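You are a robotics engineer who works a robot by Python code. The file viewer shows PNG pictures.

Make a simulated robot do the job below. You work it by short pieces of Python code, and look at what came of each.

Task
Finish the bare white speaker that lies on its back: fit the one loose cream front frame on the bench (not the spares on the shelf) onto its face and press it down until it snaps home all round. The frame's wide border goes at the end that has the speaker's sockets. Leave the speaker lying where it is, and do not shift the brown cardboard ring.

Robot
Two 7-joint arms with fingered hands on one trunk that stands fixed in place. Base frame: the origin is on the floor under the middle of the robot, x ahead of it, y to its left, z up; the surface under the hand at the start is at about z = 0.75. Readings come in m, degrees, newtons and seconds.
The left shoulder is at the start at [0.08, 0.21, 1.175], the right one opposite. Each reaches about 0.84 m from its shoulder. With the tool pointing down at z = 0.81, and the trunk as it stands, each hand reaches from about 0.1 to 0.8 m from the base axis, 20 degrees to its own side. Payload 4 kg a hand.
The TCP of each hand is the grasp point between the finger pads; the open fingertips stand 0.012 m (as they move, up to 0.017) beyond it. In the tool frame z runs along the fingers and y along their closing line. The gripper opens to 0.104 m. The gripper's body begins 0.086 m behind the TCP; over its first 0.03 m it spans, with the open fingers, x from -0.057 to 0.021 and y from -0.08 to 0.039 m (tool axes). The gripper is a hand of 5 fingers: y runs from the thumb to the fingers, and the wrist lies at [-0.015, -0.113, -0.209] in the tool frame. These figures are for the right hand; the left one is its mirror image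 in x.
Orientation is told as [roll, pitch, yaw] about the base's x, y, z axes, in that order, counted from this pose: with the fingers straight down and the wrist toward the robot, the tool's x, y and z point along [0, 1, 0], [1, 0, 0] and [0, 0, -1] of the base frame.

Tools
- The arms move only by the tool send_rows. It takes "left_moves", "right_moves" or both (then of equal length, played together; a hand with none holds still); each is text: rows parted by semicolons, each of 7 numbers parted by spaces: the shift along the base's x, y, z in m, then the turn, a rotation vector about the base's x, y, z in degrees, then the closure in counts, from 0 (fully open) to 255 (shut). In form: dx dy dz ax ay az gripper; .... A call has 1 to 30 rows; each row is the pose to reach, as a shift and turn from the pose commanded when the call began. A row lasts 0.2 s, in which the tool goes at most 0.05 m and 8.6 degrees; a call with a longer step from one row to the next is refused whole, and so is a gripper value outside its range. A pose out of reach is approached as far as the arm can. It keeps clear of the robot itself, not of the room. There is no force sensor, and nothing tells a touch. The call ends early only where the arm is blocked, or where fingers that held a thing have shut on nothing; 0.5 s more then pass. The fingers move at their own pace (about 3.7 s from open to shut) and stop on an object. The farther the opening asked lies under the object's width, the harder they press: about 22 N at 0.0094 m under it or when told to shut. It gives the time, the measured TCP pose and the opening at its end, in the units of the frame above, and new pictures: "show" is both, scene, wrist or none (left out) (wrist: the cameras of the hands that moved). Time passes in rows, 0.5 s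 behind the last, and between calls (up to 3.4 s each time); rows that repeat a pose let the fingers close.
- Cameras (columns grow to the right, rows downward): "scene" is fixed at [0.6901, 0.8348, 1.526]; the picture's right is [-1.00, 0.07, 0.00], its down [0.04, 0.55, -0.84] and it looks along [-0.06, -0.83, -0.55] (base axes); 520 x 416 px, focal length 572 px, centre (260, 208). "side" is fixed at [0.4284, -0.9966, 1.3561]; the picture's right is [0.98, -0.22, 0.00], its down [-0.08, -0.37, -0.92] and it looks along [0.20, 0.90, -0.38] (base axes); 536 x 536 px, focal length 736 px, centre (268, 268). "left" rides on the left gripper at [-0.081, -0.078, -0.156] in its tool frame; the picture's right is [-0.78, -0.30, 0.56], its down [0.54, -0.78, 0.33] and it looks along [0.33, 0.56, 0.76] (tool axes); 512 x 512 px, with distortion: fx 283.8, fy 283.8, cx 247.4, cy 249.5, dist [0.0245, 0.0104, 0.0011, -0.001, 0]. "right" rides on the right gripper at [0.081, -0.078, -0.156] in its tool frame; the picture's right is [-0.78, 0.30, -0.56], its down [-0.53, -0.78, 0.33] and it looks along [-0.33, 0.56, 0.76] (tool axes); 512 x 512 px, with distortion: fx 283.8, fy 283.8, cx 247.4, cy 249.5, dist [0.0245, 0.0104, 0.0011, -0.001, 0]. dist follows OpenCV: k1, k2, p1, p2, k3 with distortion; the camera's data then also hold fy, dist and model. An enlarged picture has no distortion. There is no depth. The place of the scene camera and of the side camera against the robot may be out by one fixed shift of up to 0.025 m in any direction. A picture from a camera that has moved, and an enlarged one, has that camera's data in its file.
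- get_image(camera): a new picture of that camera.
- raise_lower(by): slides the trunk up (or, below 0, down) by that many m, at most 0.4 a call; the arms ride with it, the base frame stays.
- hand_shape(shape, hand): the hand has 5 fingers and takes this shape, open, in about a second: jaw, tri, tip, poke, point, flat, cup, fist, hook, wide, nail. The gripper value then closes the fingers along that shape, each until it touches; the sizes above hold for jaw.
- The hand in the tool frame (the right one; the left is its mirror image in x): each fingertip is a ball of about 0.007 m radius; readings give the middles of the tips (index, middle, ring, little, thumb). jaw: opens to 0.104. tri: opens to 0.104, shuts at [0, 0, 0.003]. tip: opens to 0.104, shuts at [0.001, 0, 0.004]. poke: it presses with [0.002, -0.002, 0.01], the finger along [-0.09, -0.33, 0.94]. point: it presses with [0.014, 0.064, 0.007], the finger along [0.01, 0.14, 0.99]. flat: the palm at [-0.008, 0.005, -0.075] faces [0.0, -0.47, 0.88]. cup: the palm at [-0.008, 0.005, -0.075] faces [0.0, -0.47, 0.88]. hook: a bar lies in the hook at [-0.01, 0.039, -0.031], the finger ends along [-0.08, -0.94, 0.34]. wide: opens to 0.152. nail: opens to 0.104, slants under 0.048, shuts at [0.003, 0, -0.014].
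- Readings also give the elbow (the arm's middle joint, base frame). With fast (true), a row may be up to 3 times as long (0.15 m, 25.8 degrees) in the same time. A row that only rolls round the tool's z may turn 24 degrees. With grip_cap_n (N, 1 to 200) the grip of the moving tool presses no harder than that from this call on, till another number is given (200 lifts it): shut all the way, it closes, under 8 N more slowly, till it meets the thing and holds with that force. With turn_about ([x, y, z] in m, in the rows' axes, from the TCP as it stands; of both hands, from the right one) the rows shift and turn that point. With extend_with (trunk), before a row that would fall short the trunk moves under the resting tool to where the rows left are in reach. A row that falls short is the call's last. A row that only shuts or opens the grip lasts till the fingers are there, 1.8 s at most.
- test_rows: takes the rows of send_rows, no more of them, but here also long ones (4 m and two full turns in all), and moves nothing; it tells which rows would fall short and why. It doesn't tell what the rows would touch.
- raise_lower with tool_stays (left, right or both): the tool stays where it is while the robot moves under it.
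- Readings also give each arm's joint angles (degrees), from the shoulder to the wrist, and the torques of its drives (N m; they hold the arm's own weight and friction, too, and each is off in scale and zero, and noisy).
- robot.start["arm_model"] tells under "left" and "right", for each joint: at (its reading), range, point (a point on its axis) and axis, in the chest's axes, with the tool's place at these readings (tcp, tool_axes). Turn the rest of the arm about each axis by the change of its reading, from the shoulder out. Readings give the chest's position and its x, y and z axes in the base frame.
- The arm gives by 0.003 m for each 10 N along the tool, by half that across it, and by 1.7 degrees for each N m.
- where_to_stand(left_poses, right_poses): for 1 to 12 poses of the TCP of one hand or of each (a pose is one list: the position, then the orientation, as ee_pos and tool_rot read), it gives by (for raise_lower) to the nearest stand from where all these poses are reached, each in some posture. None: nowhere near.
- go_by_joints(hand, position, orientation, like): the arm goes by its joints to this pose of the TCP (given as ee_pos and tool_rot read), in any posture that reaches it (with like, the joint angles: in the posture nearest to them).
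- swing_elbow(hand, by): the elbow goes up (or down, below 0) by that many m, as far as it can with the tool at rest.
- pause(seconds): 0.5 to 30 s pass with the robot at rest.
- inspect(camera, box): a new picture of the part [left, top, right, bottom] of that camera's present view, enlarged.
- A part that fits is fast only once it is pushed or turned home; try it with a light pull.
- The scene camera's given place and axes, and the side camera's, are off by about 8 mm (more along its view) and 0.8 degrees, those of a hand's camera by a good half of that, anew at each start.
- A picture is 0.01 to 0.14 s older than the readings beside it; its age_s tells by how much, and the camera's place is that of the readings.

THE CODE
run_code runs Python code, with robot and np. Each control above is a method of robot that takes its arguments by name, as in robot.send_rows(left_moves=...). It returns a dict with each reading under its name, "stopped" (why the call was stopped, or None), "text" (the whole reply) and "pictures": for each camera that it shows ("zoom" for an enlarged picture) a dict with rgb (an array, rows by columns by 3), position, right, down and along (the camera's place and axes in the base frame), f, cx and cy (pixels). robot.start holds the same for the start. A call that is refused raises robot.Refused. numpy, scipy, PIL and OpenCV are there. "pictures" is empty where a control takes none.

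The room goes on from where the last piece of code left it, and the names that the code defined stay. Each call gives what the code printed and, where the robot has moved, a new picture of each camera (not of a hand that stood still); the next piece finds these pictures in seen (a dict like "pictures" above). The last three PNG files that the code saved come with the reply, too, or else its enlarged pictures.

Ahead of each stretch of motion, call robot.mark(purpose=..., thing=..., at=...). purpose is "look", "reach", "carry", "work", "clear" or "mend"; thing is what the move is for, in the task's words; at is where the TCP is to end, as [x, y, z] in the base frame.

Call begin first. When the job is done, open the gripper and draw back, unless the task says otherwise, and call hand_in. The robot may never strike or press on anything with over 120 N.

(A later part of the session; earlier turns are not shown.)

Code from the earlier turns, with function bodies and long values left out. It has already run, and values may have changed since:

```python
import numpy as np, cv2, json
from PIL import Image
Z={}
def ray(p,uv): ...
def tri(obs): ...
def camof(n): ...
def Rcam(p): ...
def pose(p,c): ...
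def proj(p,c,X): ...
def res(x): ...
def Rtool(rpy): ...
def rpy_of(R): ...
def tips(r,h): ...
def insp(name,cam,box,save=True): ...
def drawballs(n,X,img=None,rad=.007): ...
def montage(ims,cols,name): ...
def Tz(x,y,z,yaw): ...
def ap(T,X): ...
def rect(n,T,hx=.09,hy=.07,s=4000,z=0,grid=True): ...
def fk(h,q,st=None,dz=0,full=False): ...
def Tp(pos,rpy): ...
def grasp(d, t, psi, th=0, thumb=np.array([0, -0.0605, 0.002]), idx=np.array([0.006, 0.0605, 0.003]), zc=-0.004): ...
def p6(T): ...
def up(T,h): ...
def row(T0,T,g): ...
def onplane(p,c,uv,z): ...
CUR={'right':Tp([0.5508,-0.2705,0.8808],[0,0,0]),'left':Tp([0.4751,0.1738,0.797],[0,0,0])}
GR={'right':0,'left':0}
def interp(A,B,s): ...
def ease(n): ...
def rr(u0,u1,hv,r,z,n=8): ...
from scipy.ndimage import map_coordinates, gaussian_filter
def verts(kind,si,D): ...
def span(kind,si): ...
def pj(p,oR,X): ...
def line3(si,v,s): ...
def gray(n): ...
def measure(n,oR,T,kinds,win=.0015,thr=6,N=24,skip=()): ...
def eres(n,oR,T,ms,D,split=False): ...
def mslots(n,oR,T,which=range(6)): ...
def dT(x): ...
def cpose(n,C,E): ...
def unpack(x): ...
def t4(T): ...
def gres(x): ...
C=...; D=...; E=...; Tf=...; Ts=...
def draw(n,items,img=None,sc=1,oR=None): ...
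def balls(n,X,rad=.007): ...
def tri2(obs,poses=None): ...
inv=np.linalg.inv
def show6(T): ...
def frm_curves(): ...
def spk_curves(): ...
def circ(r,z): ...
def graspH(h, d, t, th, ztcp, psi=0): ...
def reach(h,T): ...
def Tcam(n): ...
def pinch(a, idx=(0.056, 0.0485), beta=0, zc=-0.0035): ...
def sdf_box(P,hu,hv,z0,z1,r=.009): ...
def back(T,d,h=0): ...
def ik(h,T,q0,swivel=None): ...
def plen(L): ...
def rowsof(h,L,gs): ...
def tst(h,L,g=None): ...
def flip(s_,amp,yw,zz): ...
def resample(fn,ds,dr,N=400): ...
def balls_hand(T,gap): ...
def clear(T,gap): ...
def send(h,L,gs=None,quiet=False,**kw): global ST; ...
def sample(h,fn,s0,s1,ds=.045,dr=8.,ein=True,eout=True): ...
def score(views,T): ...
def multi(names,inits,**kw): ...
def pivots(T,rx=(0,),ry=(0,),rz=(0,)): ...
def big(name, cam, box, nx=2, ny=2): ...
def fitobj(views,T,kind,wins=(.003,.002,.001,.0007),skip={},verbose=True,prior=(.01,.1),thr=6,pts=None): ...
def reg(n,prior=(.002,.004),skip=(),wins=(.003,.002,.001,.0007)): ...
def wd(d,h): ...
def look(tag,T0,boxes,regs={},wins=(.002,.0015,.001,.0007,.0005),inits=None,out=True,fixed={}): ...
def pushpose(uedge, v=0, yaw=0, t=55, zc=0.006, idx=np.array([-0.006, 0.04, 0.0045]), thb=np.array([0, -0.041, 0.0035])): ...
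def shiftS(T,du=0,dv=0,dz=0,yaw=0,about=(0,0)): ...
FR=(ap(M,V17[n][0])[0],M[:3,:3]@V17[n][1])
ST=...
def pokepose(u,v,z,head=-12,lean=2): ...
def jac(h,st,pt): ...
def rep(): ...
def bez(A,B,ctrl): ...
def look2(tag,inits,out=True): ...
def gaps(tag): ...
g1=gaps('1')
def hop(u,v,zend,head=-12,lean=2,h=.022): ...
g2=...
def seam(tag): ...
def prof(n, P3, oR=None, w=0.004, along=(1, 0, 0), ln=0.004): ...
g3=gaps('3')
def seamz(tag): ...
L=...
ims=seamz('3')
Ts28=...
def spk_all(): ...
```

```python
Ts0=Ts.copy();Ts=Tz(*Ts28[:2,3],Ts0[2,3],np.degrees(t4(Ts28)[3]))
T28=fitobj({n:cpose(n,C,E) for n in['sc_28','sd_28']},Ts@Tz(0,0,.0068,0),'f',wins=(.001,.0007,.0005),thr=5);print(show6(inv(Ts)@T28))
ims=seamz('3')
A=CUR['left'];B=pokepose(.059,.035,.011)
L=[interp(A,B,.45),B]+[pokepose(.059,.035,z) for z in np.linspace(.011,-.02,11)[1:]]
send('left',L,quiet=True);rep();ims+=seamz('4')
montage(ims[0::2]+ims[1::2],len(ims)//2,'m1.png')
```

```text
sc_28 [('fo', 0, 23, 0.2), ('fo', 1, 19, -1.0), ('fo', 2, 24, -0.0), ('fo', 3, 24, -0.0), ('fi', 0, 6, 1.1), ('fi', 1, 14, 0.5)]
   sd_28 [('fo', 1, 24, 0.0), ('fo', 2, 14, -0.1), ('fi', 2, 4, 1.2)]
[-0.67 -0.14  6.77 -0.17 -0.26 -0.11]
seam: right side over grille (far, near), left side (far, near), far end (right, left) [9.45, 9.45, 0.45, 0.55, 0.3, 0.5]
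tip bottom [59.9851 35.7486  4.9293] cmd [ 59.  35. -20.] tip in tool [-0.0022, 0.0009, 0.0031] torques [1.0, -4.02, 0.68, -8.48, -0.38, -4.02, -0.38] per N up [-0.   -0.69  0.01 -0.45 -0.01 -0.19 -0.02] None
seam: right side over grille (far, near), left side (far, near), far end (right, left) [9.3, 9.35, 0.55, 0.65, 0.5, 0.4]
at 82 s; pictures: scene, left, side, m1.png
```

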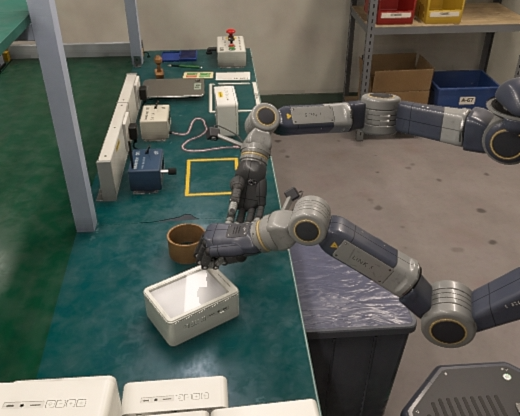

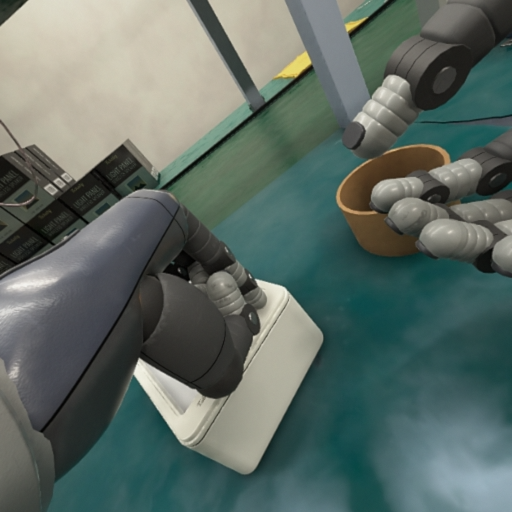

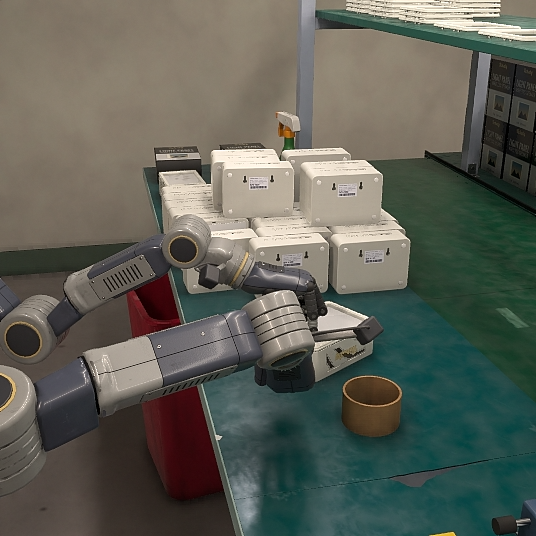

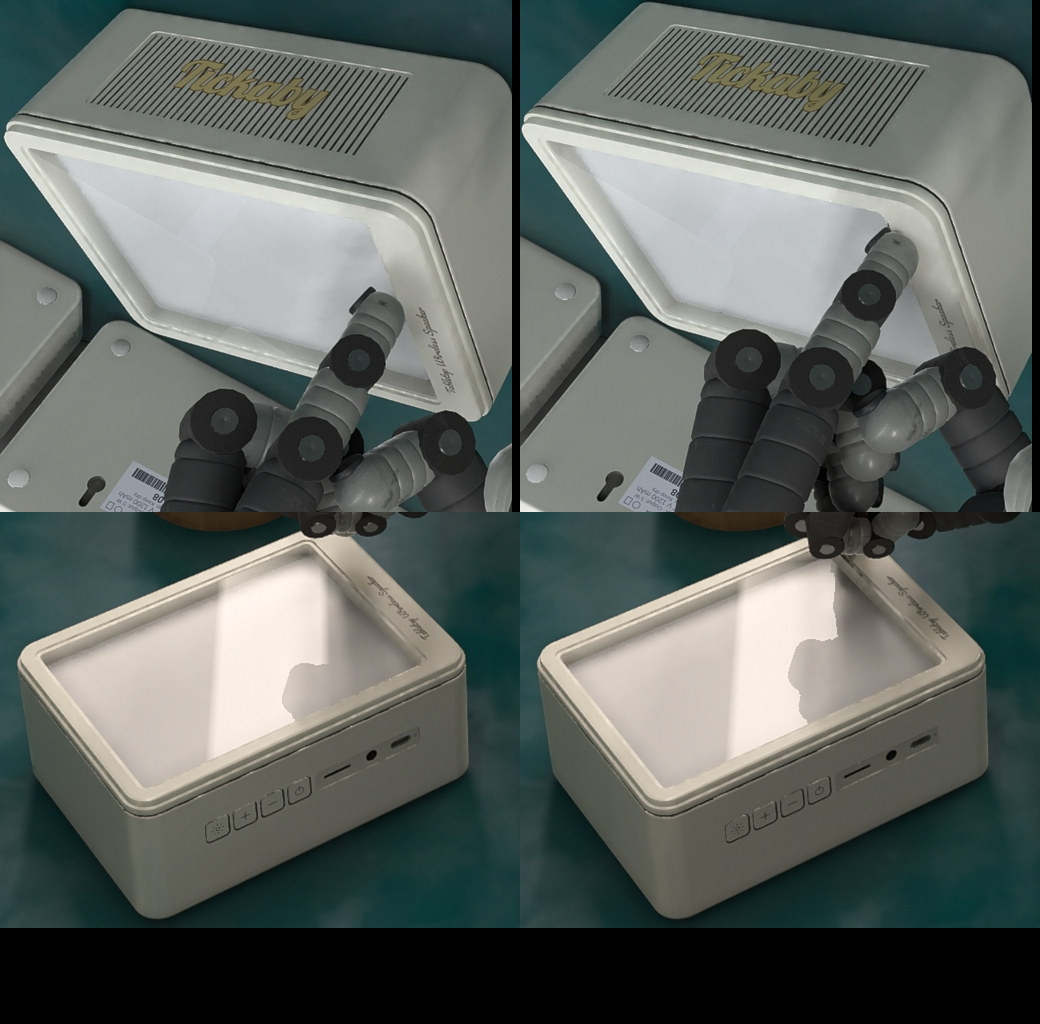

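```python
L=hop(.059,-.036,-.02);t=tst('left',L);print(t)
if t.startswith('every row'):
    robot.mark(purpose='work',thing='cream front frame: press it home',at=[float(x_) for x_ in L[-1][:3,3]])
    send('left',L,quiet=True);rep();ims+=seamz('5')
    montage(ims[0::2]+ims[1::2],len(ims)//2,'m1.png')
```

```text
every row is in reach
tip bottom [ 61.028  -37.7897   3.8977] cmd [ 59. -36. -20.] tip in tool [-0.0017, 0.0003, 0.0026] torques [1.38, -5.24, 1.19, -7.77, -1.19, -4.18, -0.38] per N up [-0.   -0.63  0.01 -0.42 -0.03 -0.19 -0.02] None
seam: right side over grille (far, near), left side (far, near), far end (right, left) [9.5, 9.5, 0.55, 0.6, -0.6, 0.05]
at 86 s; pictures: scene, left, side, m1.png
```

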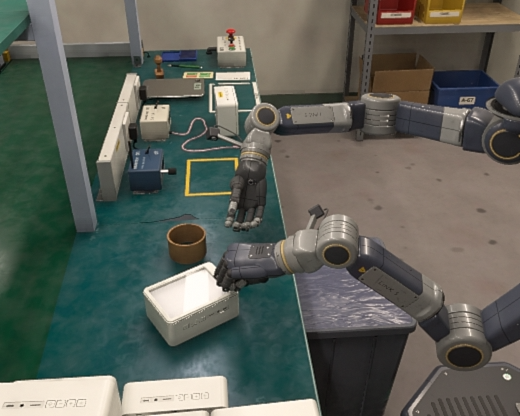

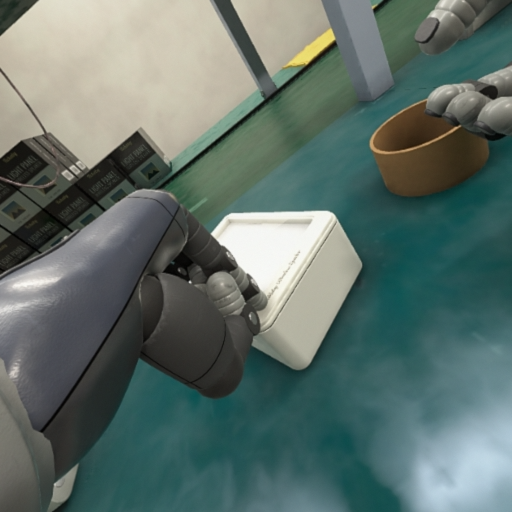

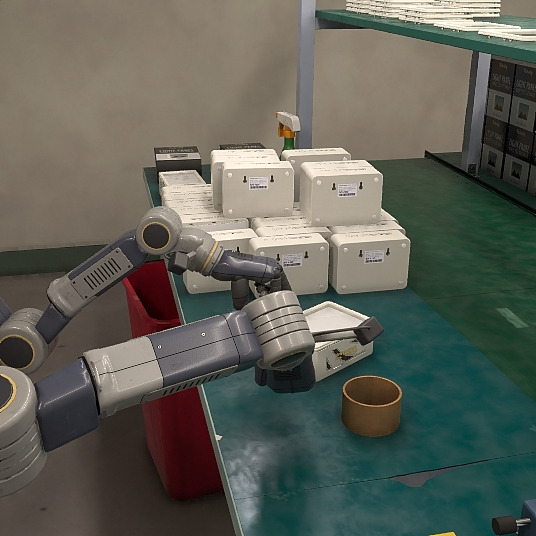

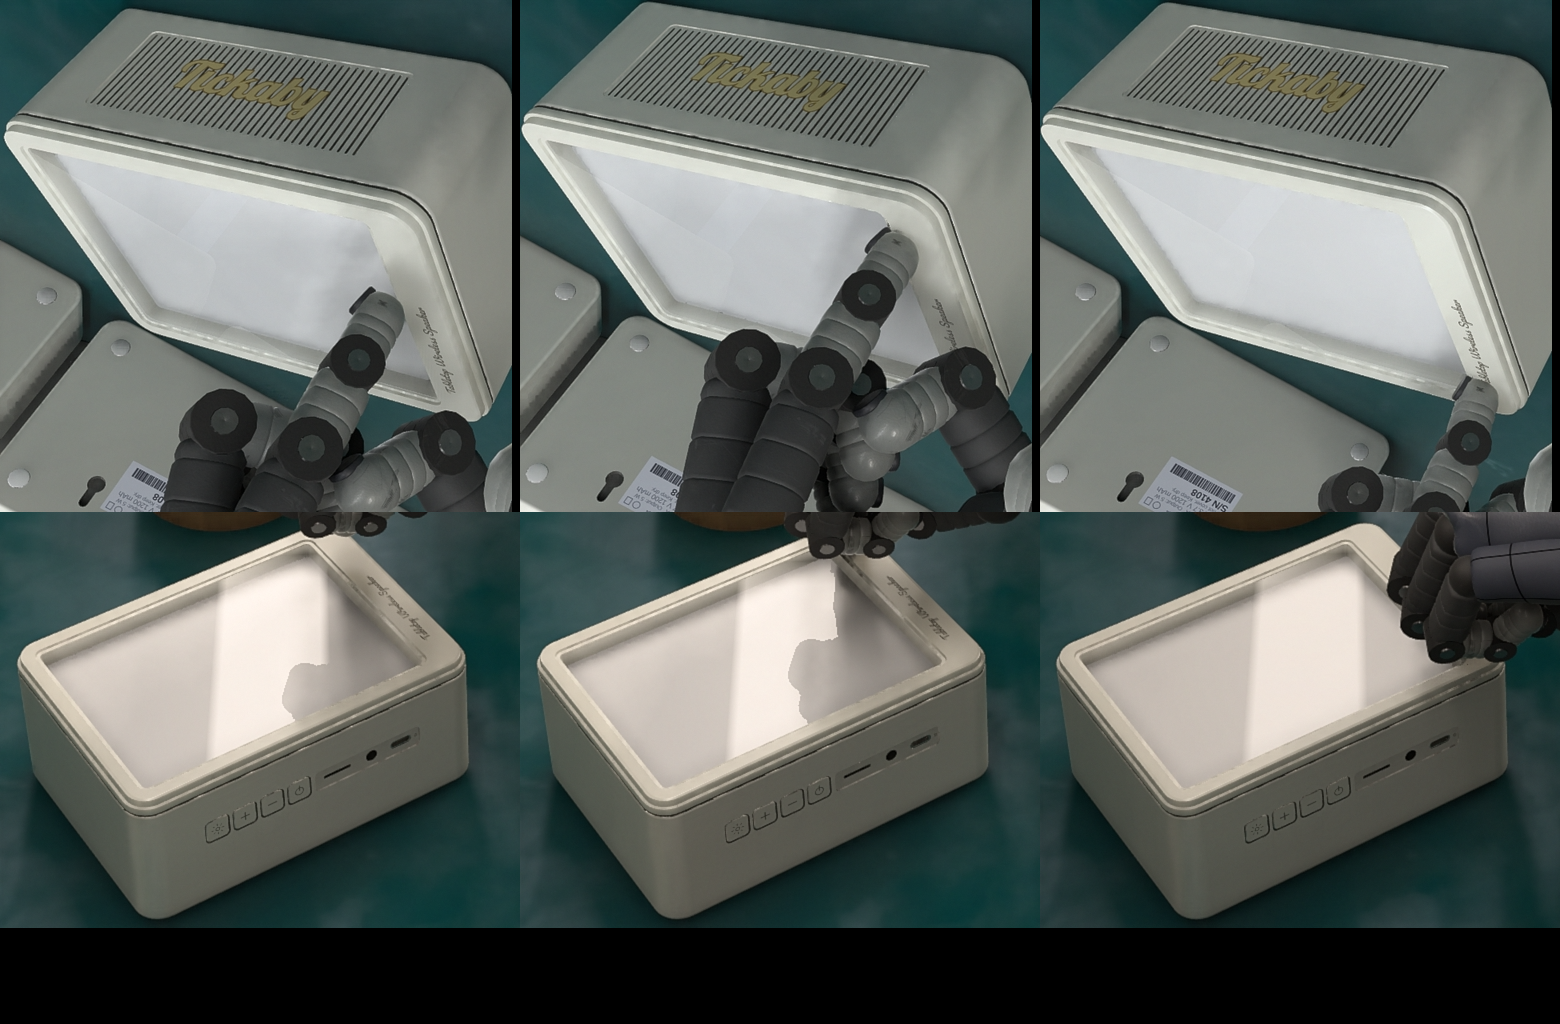

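```python
Ll=[pokepose(.059,-.036,z) for z in(-.014,-.004,.008)]
A=Ll[-1];B=A.copy();B[:3,3]=[.56,.10,.93];fn=bez(A,B,A[:3,3]+[0,0,.09]);Ll+=[fn(s_) for s_ in [.1,.22,.35,.48,.61,.73,.84,.92,.975,1]]
Ar=CUR['right'];Br=Ar.copy();Br[:3,3]=[.57,-.17,.93];Lr=[interp(Ar,Br,s_) for s_ in ease(len(Ll))]
gr=np.linspace(GR['right'],0,len(Ll)+1)[1:]
ml,mr=rowsof('left',Ll,[0]*len(Ll)),rowsof('right',Lr,gr)
t=robot.test_rows(left_moves=ml,right_moves=mr)['text'];print(t.split('\n')[0])
if t.startswith('every row'):
    robot.mark(purpose='clear',thing='finished speaker',at=[float(x_) for x_ in B[:3,3]])
    ST=robot.send_rows(left_moves=ml,right_moves=mr);CUR['left']=B;CUR['right']=Br;print(ST['stopped'],ST['left_ee_pos'],ST['right_ee_pos'],ST['right_finger_gap'])
    big('sc_30','scene',[138,255,263,355]);big('sd_30','side',[260,280,380,400]);insp('sd_30r','side',[325,360,415,450],0)
    vs={n:cpose(n,C,E) for n in['sc_30','sd_30']}
    Ts30=fitobj(vs,Ts,'s',skip={n:[('st',i) for i in range(4)] for n in vs},prior=(.003,.01));print('speaker moved',show6(inv(Ts0)@Ts30))
    T30=fitobj(vs,Ts30@Tz(0,0,.0068,0),'f',wins=(.001,.0007,.0005),thr=5);print('frame on speaker',show6(inv(Ts30)@T30))
    Image.fromarray(Z['sc_30']['rgb']).save('m1.png');Image.fromarray(Z['sd_30']['rgb']).save('m2.png');Image.fromarray(draw('sd_30r',[(Tf,[circ(.0405,-.007),circ(.0405,-.055)],(0,255,0))])).save('m3.png')
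```

```text
every row is in reach
None [0.5584, 0.1003, 0.9314] [0.5693, -0.1695, 0.9307] 0.149
   sc_30 [('sb', 1, 24, -0.0), ('sb', 3, 24, -0.1)]
   sd_30 [('sb', 0, 24, 0.1), ('sb', 2, 24, 0.0)]
speaker moved [ 1.82  4.86 -0.05 -0.05 -0.01  4.2 ]
   sc_30 [('fo', 0, 24, -1.0), ('fo', 1, 24, 0.6), ('fo', 2, 24, 0.5), ('fo', 3, 24, -0.3), ('fi', 3, 5, -0.2)]
   sd_30 [('fo', 0, 24, -0.1), ('fo', 1, 24, 0.1), ('fo', 2, 24, 0.3), ('fo', 3, 12, -0.6)]
frame on speaker [-0.15 -0.13  6.8   0.    0.02 -0.  ]
at 89 s; pictures: scene, right, left, side, m1.png, m2.png, m3.png
```

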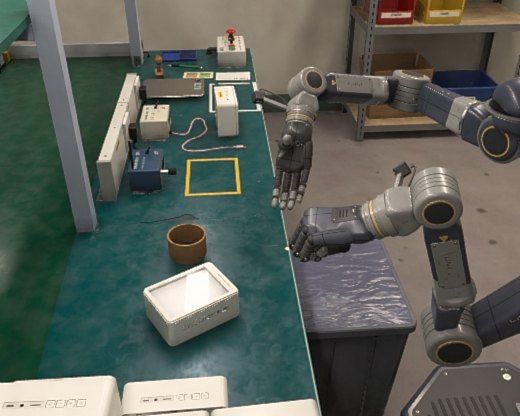

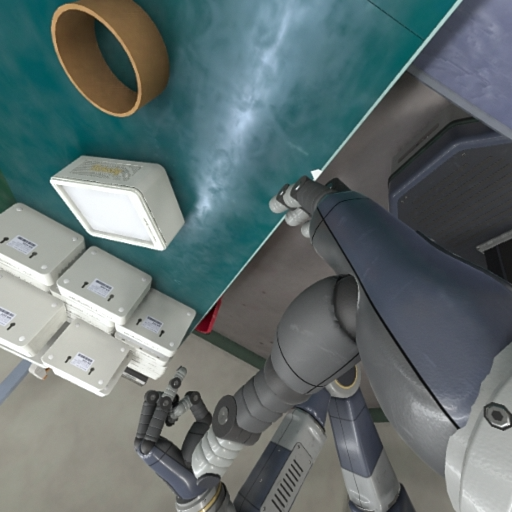

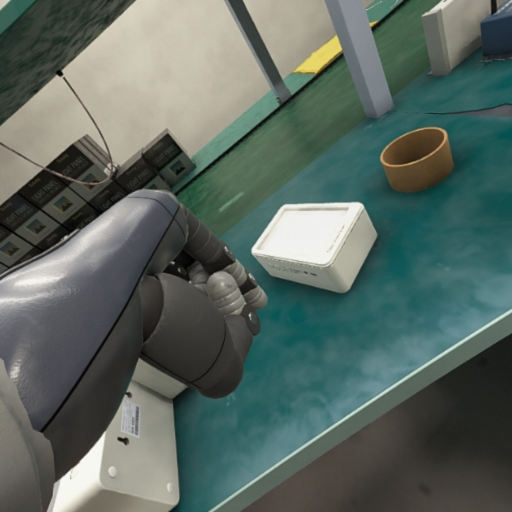

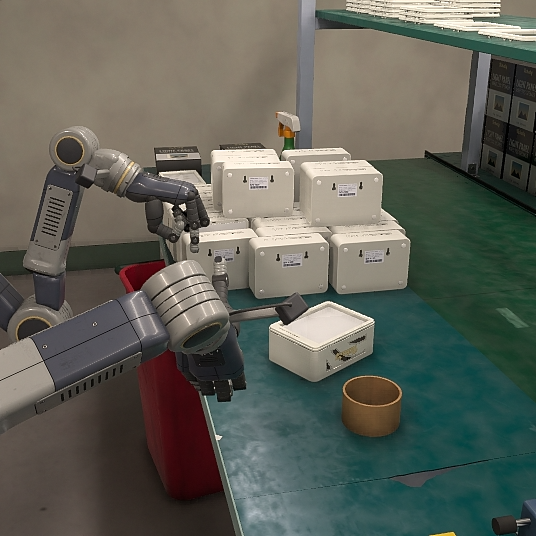

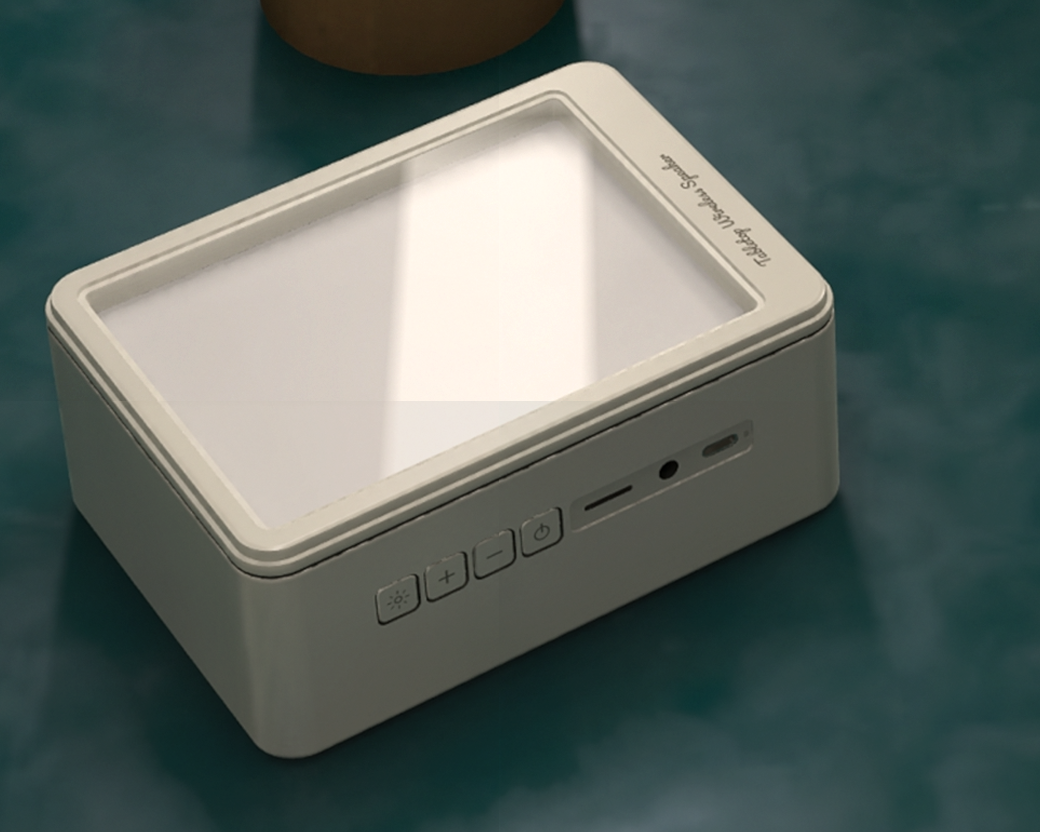

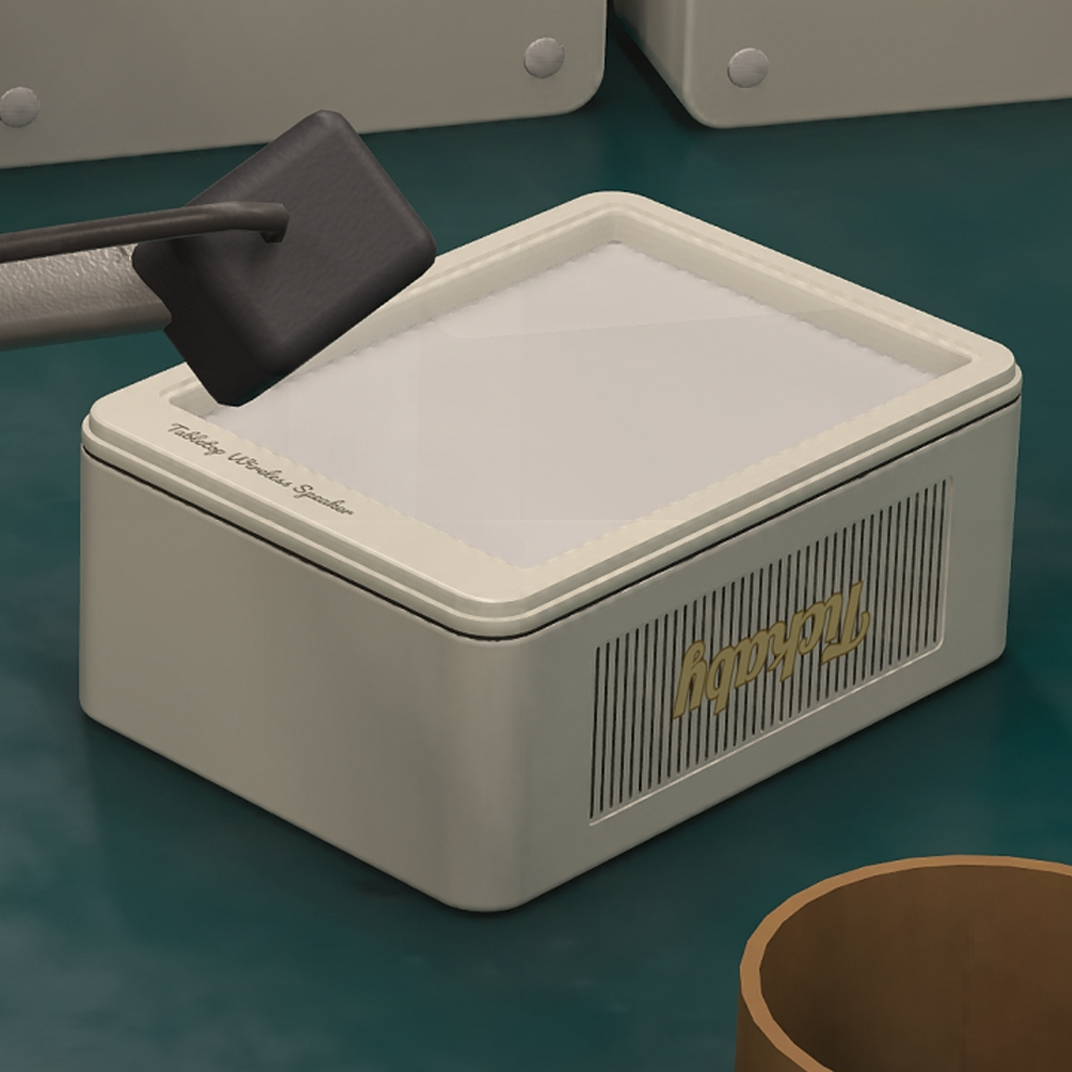

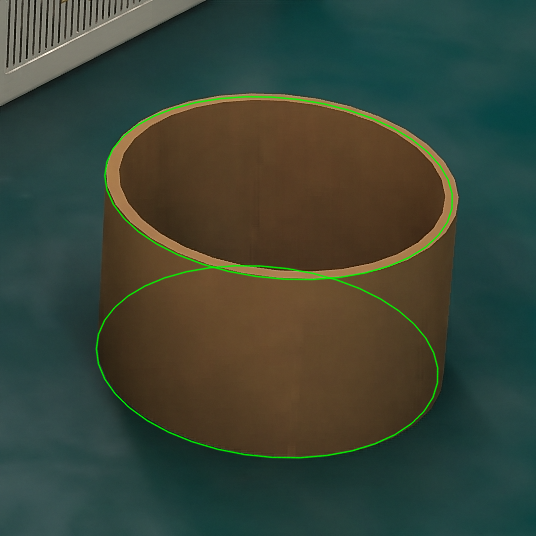

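Request:
hand_in()

```text
Handed in.
```

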